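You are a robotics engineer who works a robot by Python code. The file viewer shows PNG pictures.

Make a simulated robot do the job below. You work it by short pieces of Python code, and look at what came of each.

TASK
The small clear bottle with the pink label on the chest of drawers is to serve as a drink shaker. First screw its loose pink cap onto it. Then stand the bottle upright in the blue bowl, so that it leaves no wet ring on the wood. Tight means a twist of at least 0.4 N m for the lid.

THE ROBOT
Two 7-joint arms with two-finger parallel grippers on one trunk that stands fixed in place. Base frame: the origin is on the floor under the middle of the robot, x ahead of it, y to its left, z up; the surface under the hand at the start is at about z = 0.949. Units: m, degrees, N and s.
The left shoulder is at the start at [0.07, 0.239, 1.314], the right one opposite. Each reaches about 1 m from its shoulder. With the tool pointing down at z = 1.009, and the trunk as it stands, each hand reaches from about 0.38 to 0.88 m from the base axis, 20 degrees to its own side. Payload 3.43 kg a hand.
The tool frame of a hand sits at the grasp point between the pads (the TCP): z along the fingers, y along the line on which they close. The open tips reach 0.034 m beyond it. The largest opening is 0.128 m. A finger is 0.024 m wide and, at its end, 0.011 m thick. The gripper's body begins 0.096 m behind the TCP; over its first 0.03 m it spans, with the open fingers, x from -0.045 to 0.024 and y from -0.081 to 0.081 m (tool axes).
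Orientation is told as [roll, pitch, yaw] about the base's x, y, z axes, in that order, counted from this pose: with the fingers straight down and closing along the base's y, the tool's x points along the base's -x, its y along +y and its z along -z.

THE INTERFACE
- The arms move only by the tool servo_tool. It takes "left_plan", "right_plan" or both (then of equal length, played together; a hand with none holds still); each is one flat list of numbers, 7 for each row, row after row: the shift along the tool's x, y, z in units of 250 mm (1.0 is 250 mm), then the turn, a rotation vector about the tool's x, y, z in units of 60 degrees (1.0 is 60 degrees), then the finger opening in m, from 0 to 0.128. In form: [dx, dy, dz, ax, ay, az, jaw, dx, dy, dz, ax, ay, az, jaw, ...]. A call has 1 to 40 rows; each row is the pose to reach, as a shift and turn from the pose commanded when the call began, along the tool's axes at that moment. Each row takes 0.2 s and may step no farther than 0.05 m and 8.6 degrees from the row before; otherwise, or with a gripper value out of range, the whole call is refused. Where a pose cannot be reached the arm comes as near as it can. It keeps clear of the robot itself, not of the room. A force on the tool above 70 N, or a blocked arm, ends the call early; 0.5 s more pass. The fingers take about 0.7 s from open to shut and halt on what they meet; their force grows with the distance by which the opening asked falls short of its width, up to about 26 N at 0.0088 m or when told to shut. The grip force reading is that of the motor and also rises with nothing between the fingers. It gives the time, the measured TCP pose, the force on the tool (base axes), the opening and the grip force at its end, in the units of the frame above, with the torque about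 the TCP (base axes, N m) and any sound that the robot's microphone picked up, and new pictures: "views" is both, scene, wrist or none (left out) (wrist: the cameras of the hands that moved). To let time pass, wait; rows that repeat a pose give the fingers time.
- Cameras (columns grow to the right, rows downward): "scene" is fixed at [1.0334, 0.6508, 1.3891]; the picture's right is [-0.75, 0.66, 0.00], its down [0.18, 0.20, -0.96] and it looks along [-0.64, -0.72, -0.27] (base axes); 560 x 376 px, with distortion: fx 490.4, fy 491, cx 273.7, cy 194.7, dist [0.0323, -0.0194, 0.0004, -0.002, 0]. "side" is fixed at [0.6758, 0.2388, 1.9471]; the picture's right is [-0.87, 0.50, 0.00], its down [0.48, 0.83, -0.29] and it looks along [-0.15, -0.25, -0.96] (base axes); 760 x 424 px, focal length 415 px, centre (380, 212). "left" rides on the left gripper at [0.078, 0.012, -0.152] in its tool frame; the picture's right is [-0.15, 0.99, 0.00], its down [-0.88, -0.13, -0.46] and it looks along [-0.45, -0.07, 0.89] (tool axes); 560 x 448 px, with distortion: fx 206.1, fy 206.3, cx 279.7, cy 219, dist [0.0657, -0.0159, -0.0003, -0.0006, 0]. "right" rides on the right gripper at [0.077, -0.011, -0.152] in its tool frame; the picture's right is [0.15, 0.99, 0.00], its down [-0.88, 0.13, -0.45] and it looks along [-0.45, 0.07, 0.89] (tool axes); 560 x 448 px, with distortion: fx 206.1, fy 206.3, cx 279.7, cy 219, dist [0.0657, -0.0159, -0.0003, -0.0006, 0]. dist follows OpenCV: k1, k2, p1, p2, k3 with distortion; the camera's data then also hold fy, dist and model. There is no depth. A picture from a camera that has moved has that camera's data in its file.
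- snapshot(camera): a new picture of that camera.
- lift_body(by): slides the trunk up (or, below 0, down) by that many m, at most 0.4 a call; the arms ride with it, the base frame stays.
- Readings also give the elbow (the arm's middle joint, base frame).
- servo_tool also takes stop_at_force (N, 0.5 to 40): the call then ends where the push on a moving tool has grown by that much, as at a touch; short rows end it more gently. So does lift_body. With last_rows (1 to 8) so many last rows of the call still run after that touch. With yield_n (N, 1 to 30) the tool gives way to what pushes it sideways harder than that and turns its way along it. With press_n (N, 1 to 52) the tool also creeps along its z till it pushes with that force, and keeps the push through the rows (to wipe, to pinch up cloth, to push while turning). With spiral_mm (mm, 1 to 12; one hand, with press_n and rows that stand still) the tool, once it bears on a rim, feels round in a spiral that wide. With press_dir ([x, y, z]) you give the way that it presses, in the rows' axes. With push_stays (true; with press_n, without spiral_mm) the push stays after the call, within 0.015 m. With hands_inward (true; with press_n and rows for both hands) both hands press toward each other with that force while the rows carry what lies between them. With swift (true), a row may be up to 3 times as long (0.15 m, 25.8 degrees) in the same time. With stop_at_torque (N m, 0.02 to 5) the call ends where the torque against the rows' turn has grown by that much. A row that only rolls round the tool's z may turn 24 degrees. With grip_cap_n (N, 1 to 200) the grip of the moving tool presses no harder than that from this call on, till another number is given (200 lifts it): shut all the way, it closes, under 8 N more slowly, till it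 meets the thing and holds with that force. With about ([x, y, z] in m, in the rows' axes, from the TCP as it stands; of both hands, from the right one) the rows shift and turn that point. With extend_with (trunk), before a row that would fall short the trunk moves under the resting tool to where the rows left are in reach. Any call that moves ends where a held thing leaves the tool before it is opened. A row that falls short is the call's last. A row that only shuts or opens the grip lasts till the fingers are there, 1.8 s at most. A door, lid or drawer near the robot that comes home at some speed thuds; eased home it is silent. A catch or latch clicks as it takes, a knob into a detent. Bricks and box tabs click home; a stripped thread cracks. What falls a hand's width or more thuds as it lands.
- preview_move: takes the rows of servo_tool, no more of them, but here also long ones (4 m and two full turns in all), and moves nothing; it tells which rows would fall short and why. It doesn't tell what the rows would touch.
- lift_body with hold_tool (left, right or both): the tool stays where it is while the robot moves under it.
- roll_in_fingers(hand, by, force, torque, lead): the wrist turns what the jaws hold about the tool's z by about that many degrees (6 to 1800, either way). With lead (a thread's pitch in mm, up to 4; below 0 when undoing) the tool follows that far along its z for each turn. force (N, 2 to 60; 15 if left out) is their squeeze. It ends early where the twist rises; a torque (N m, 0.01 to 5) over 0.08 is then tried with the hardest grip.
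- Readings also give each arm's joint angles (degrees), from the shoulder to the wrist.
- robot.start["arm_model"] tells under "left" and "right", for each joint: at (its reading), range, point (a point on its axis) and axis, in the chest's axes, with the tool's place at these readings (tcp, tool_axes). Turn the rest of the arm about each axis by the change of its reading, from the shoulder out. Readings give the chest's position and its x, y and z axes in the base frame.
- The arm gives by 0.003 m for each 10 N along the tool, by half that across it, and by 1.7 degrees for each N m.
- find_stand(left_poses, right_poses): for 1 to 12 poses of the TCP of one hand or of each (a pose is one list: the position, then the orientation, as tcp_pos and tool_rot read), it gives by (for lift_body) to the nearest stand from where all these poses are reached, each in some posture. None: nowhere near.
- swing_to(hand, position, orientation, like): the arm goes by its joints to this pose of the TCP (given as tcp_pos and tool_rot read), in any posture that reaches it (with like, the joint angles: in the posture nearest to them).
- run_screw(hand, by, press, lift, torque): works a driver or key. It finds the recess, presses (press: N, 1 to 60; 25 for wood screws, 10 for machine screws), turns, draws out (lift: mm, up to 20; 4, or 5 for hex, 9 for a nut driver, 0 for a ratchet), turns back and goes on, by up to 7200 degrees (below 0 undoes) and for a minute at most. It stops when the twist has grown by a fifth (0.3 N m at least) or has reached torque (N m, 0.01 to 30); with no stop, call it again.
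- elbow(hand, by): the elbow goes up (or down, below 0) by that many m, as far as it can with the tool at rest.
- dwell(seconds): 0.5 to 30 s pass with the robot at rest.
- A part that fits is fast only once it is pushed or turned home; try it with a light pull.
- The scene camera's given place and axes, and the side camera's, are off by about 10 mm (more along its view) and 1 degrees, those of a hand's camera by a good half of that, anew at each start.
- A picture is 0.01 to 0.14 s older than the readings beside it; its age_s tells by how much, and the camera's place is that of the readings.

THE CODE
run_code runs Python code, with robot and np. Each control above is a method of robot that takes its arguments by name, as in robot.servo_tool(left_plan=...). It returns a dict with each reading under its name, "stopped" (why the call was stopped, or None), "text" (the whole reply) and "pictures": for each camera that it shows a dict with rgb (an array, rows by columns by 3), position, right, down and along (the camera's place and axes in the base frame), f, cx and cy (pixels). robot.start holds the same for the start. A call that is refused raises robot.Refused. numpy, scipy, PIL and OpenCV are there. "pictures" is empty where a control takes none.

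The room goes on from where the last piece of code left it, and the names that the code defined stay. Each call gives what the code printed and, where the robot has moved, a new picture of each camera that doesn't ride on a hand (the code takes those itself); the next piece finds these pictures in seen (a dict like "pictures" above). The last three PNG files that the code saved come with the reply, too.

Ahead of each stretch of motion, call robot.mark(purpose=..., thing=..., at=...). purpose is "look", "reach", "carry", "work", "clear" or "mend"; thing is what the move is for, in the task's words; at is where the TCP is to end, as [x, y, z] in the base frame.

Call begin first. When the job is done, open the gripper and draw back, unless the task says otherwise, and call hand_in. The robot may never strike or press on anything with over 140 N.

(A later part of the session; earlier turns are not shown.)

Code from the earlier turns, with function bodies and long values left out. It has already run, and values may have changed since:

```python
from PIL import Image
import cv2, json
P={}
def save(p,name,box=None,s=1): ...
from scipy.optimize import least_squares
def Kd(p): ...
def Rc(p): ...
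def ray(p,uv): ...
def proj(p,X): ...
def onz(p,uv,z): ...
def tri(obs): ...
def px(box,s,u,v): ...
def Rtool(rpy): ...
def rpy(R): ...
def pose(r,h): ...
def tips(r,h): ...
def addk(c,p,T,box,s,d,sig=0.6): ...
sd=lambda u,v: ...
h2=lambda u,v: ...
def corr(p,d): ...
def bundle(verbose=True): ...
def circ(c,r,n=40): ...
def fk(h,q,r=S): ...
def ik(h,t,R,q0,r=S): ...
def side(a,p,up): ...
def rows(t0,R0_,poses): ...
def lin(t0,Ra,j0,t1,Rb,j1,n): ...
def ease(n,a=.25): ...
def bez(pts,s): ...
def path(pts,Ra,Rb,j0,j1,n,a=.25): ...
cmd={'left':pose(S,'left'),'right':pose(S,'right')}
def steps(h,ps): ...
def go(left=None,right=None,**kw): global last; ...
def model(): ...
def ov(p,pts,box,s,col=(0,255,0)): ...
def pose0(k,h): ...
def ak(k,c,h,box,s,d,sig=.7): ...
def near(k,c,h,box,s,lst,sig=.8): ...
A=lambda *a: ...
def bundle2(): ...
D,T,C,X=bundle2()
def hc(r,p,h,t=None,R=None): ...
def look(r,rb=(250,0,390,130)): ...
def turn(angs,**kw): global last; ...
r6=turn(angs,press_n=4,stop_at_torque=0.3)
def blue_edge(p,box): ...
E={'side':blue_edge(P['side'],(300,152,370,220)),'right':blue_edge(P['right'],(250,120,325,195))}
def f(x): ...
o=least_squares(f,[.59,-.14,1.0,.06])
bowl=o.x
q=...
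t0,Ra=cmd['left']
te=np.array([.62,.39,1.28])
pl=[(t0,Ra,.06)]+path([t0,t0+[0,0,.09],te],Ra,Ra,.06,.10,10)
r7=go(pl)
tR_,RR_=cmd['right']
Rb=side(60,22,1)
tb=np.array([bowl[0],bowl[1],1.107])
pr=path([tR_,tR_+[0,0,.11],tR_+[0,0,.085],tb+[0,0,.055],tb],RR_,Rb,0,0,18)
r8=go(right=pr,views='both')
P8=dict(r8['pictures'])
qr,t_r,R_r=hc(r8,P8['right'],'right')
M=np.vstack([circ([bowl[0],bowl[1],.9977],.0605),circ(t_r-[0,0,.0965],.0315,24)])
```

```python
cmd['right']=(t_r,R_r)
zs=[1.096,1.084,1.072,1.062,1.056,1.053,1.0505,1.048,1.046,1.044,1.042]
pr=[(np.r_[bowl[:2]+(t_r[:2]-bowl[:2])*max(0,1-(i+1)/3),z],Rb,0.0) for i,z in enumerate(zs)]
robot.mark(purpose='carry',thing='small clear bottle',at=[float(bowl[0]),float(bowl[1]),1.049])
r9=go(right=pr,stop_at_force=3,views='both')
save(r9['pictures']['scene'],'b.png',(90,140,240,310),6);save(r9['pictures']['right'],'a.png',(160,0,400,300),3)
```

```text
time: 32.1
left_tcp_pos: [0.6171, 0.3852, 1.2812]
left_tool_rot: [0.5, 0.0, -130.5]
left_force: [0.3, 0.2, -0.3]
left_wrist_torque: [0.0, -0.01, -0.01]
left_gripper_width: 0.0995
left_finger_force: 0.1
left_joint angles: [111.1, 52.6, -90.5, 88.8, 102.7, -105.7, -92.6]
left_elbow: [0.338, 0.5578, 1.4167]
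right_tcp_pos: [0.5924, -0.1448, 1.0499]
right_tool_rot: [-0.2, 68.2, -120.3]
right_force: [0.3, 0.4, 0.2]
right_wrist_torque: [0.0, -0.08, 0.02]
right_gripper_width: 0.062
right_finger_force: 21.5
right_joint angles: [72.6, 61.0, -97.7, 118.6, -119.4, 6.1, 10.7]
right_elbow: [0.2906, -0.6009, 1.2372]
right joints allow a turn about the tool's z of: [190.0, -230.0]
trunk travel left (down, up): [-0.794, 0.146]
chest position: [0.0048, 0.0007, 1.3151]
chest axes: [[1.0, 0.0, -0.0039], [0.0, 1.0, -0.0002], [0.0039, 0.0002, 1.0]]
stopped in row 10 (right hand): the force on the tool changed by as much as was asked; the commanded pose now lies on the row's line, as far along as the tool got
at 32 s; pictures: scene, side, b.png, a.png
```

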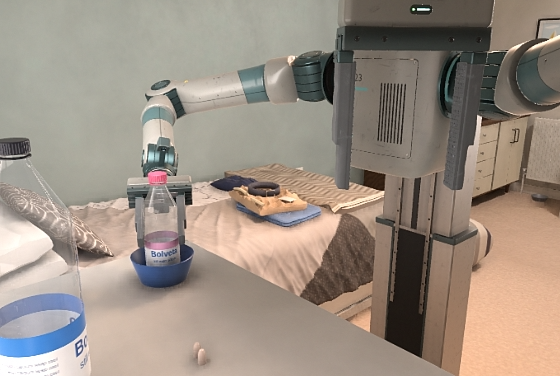

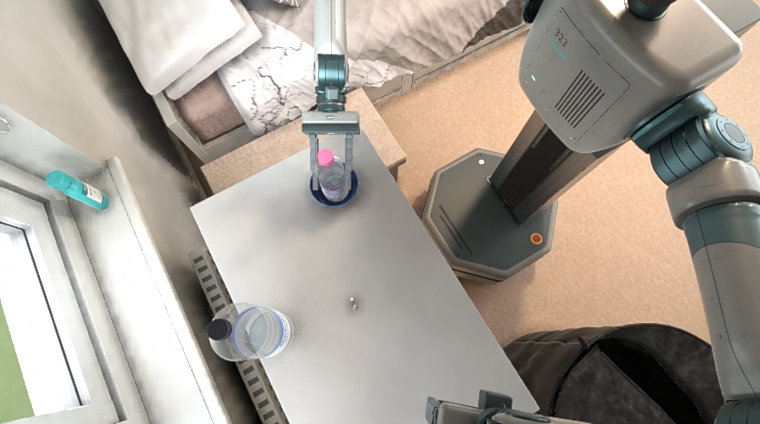

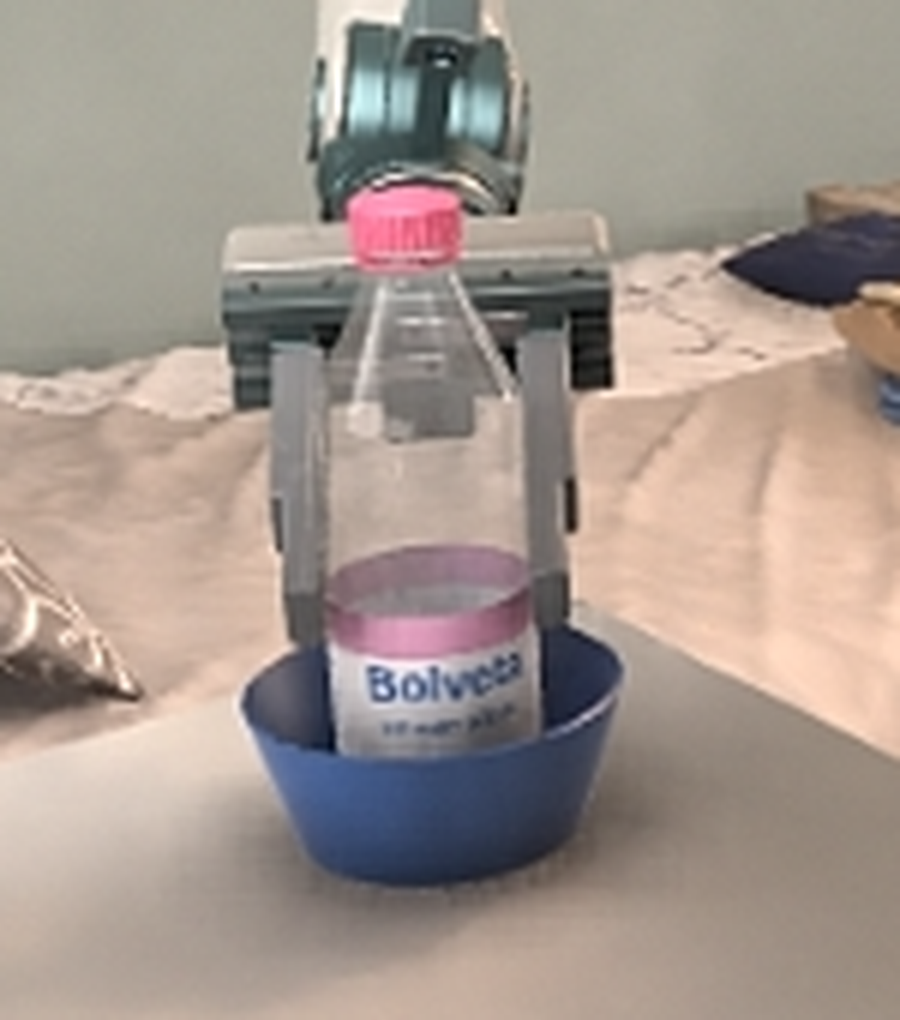

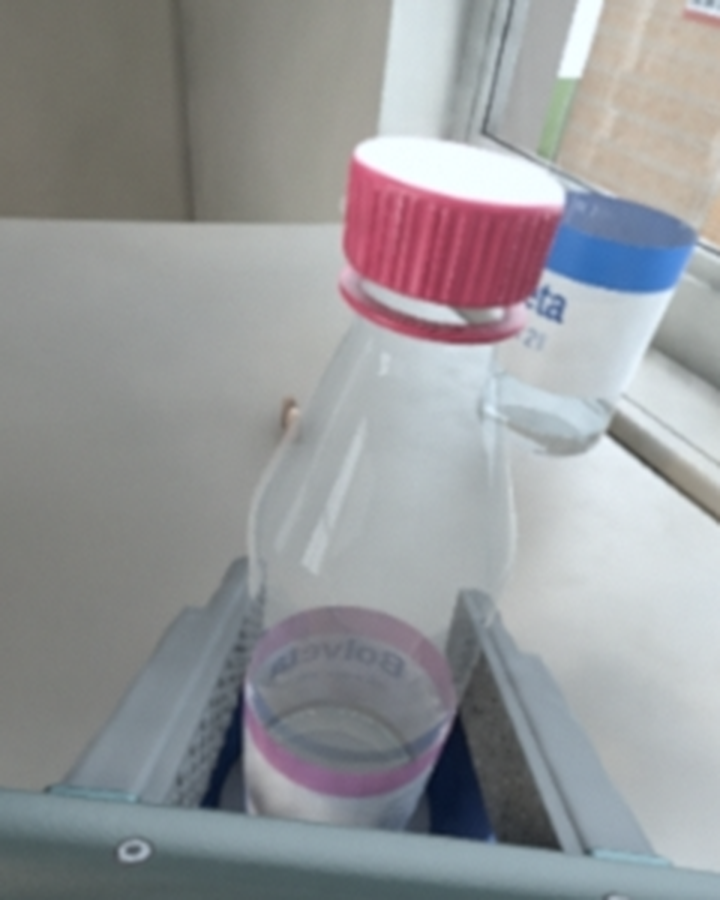

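```python
t0,Ra=cmd['right'];te=t0-Rb[:,2]*.15+[0,0,.03]
pr=[(t0,Ra,.10)]+path([t0,t0-Rb[:,2]*.09,te],Ra,Ra,.10,.128,9)
pv=robot.preview_move(right_plan=rows(*cmd['right'],pr))['text'];print(steps('right',pr),pv)
if 'every row' in pv:
    robot.mark(purpose='clear',thing='small clear bottle',at=te.tolist())
    r10=go(right=pr,views='both')
    P10=dict(r10['pictures']);P10['side']=robot.snapshot(camera='side')['pictures']['side']
    M=np.vstack([circ([bowl[0],bowl[1],.9977],.0605),circ([.5924,-.1445,1.160],.016,16),circ([.5924,-.1445,1.035],.0315,16)])
    qr,t_r,R_r=hc(r10,P10['right'],'right')
    Image.fromarray(ov(qr,M,(160,0,400,300),3.5)).save('a.png')
    Image.fromarray(ov(corr(P10['scene'],D['scene']),M,(90,140,240,310),6)).save('b.png')
    save(np.hstack([P['side']['rgb'][100:,170:460],P10['side']['rgb'][100:,170:460]]),'c.png',None,2.5)
```

```text
(np.float64(0.024278954794107546), np.float64(1.2241801715464495e-14)) right hand would fall short: row 9, 10 (row 9: joint 3, 5 at its end (1 is at the shoulder); short by 0.018 m and 0.0 degrees; another posture of the arm reaches the last pose; with extend_with the robot looks for a place from which the rows are in reach)
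at 32 s; pictures: scene, side
```

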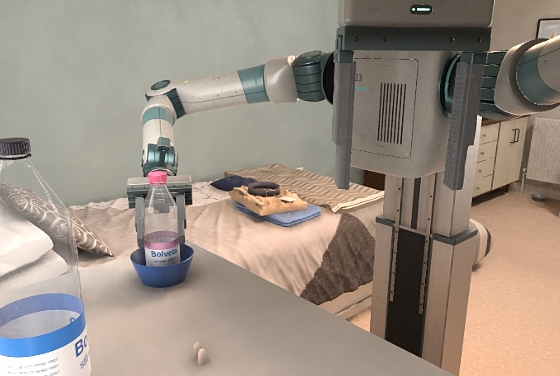

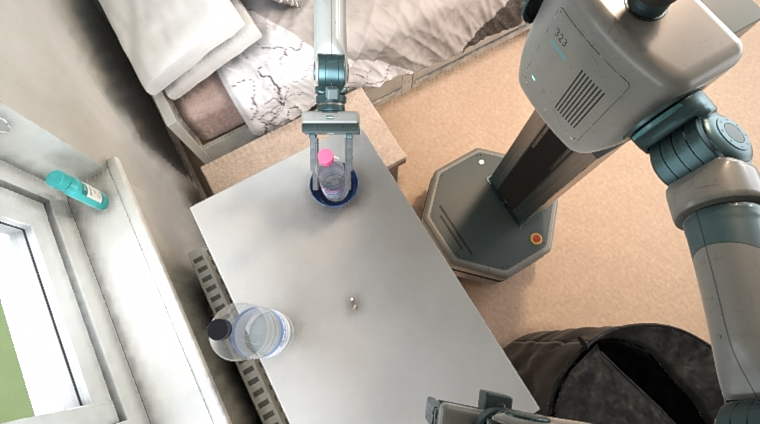

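```python
for a,p in((60,40),(50,40),(50,45)):
    Re=side(a,p,1);te=t0-Rb[:,2]*.14+[0,0,.03]
    pr=[(t0,Ra,.105)]+path([t0,t0-Rb[:,2]*.09,te],Ra,Re,.105,.128,9)
    q=np.array(r9['right_joint angles'])
    for t,R,j in pr:q,e=ik('right',t,R,q)
    print(a,p,q.round(),steps('right',pr),robot.preview_move(right_plan=rows(*cmd['right'],pr))['text'])
```

```text
60 40 [ 108.   76. -116.  127.  -78.   32.  -18.] (np.float64(0.022856732996857747), np.float64(2.685349271846943)) every row is in reach
50 40 [  94.   78. -100.  133. -100.   35.    9.] (np.float64(0.022856732996857747), np.float64(3.052066610924225)) every row is in reach
50 45 [  97.   76. -100.  132.  -98.   41.   10.] (np.float64(0.022856732996857747), np.float64(3.7159863476695776)) every row is in reach
at 32 s; pictures: scene, side
```

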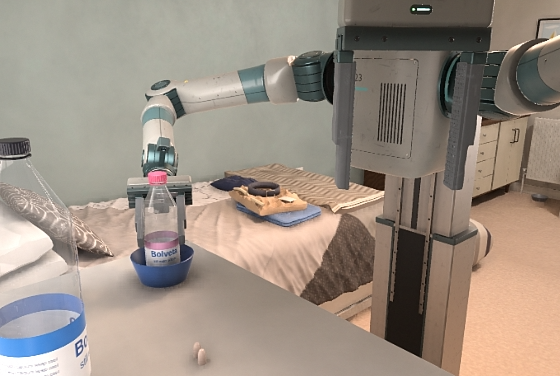

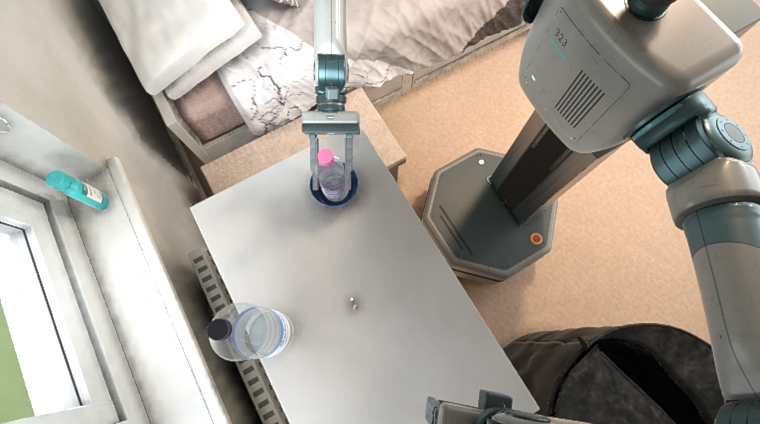

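```python
Re=side(50,40,1)
pr=[(t0,Ra,.11)]+path([t0,t0-Rb[:,2]*.09,te],Ra,Re,.11,.128,9)
robot.mark(purpose='clear',thing='small clear bottle',at=te.tolist())
r10=go(right=pr,views='both')
P10=dict(r10['pictures']);P10['side']=robot.snapshot(camera='side')['pictures']['side']
M=np.vstack([circ([bowl[0],bowl[1],.9977],.0605),circ([.5924,-.1445,1.160],.016,16),circ([.5924,-.1445,1.035],.0315,16)])
qr,t_r,R_r=hc(r10,P10['right'],'right')
Image.fromarray(ov(qr,M,(140,20,380,300),3.5)).save('a.png')
Image.fromarray(ov(corr(P10['scene'],D['scene']),M,(90,140,240,310),6)).save('b.png')
save(np.hstack([P['side']['rgb'][100:,170:460],P10['side']['rgb'][100:,170:460]]),'c.png',None,2.5)
```

```text
time: 35.6
left_tcp_pos: [0.6164, 0.3872, 1.2802]
left_tool_rot: [0.5, 0.1, -130.5]
left_force: [0.0, 0.3, 0.6]
left_wrist_torque: [-0.01, 0.02, 0.0]
left_gripper_width: 0.0995
left_finger_force: 0.1
left_joint angles: [111.0, 52.6, -90.5, 88.8, 102.6, -105.5, -92.6]
left_elbow: [0.3404, 0.5579, 1.4185]
right_tcp_pos: [0.5261, -0.2576, 1.1301]
right_tool_rot: [-0.1, 50.1, -130.0]
right_force: [0.2, -0.4, 0.1]
right_wrist_torque: [0.0, 0.0, 0.01]
right_gripper_width: 0.1256
right_finger_force: 0.0
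right_joint angles: [90.6, 78.3, -97.1, 133.3, -101.4, 35.3, 8.9]
right_elbow: [0.1881, -0.6506, 1.3141]
right joints allow a turn about the tool's z of: [160.0, -180.0]
trunk travel left (down, up): [-0.794, 0.146]
chest position: [0.0048, 0.0003, 1.3162]
chest axes: [[1.0, 0.0, -0.0034], [0.0, 1.0, 0.0002], [0.0034, -0.0002, 1.0]]
at 36 s; pictures: scene, side, a.png, b.png, c.png
```

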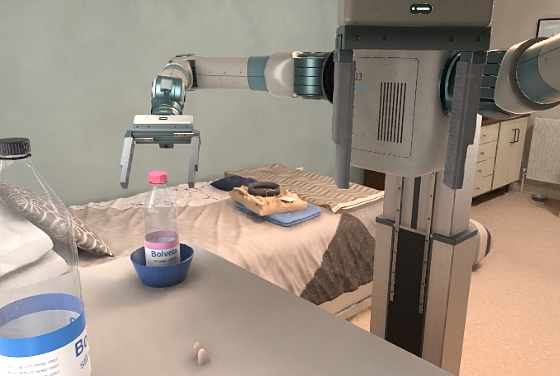

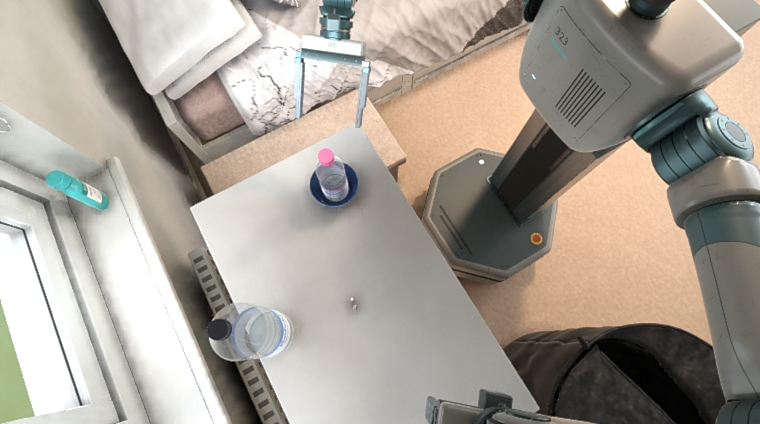

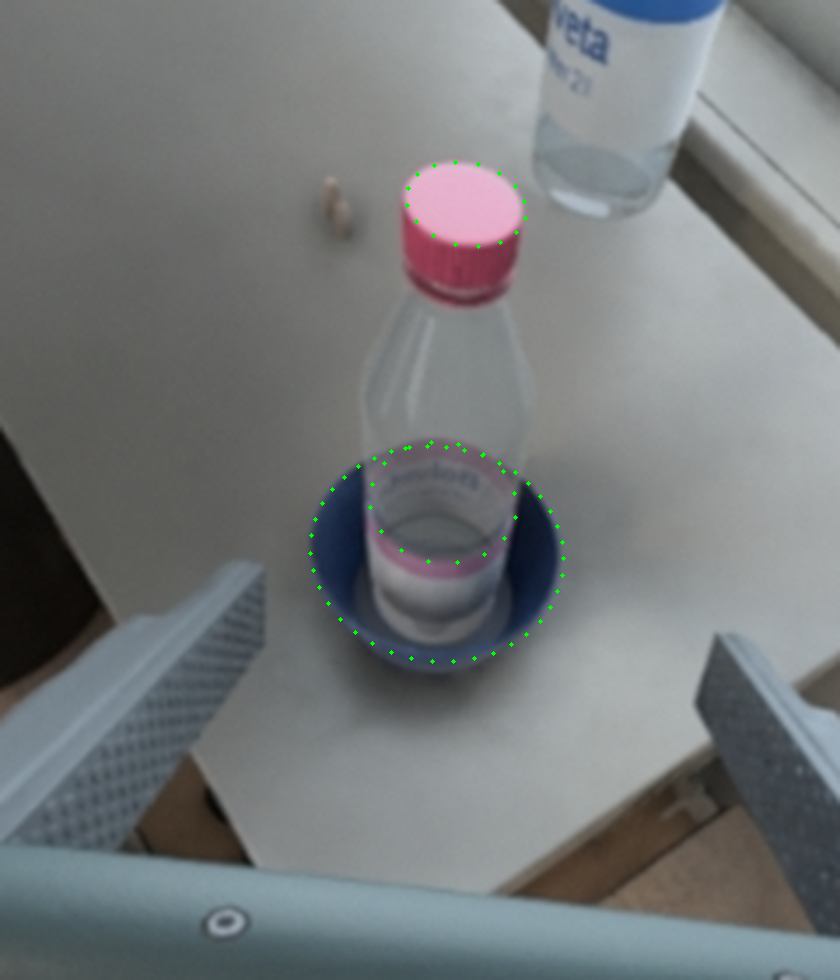

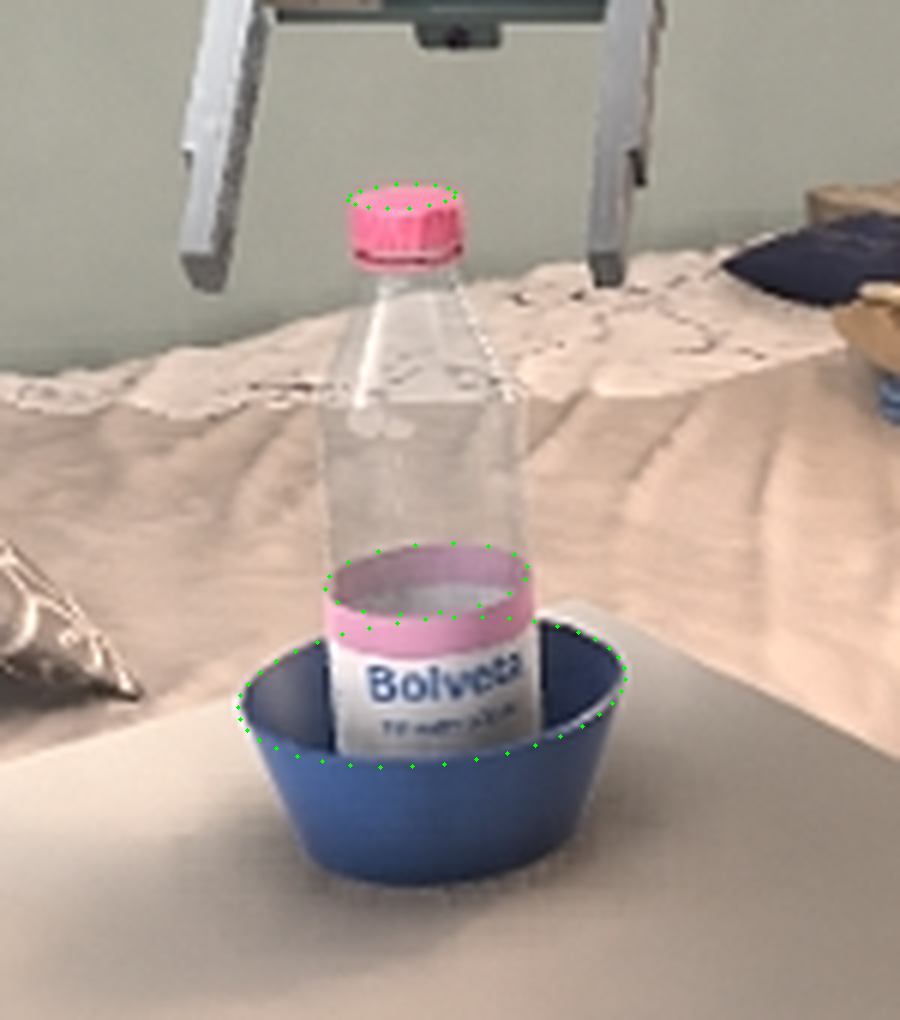

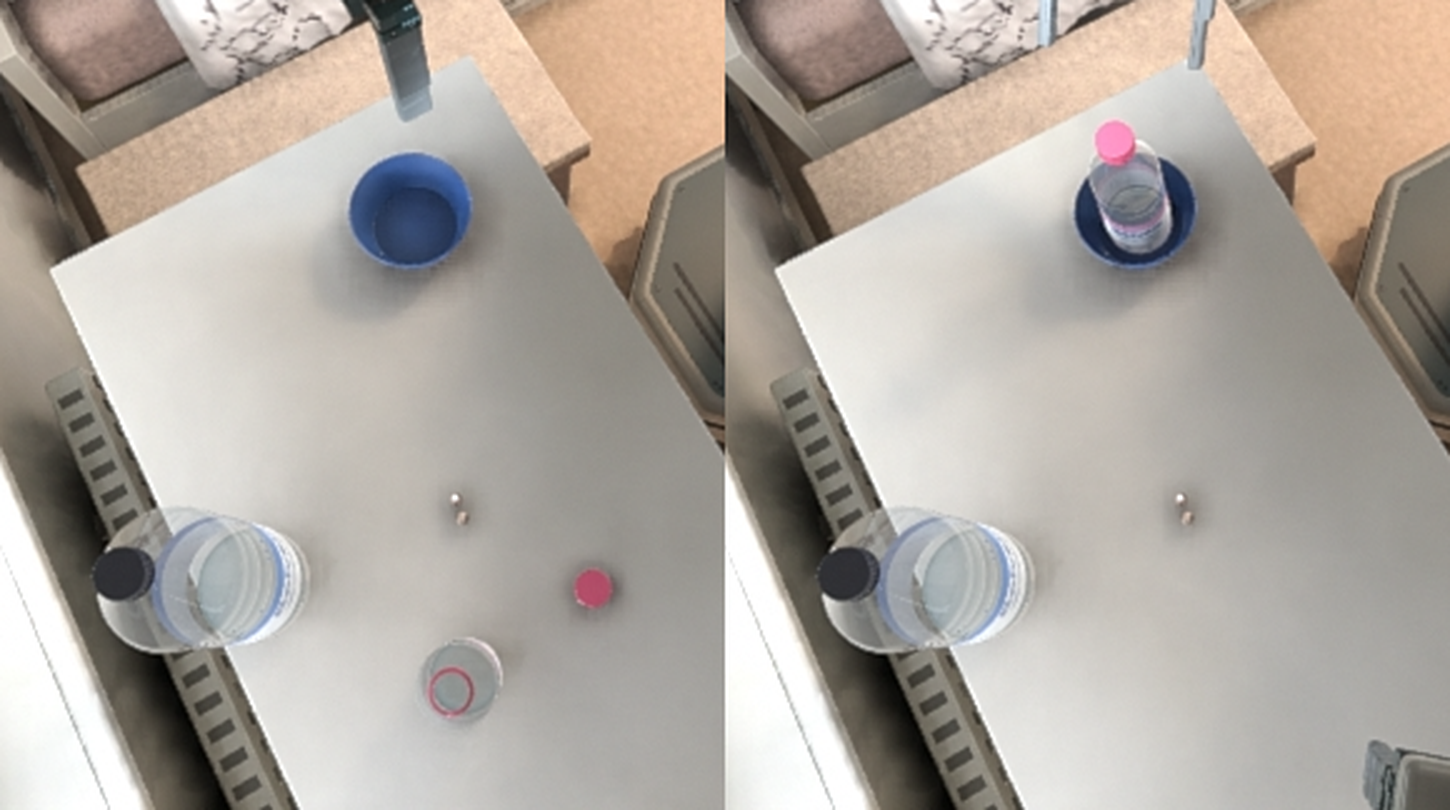

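Request:
hand_in()

```text
Handed in.
```

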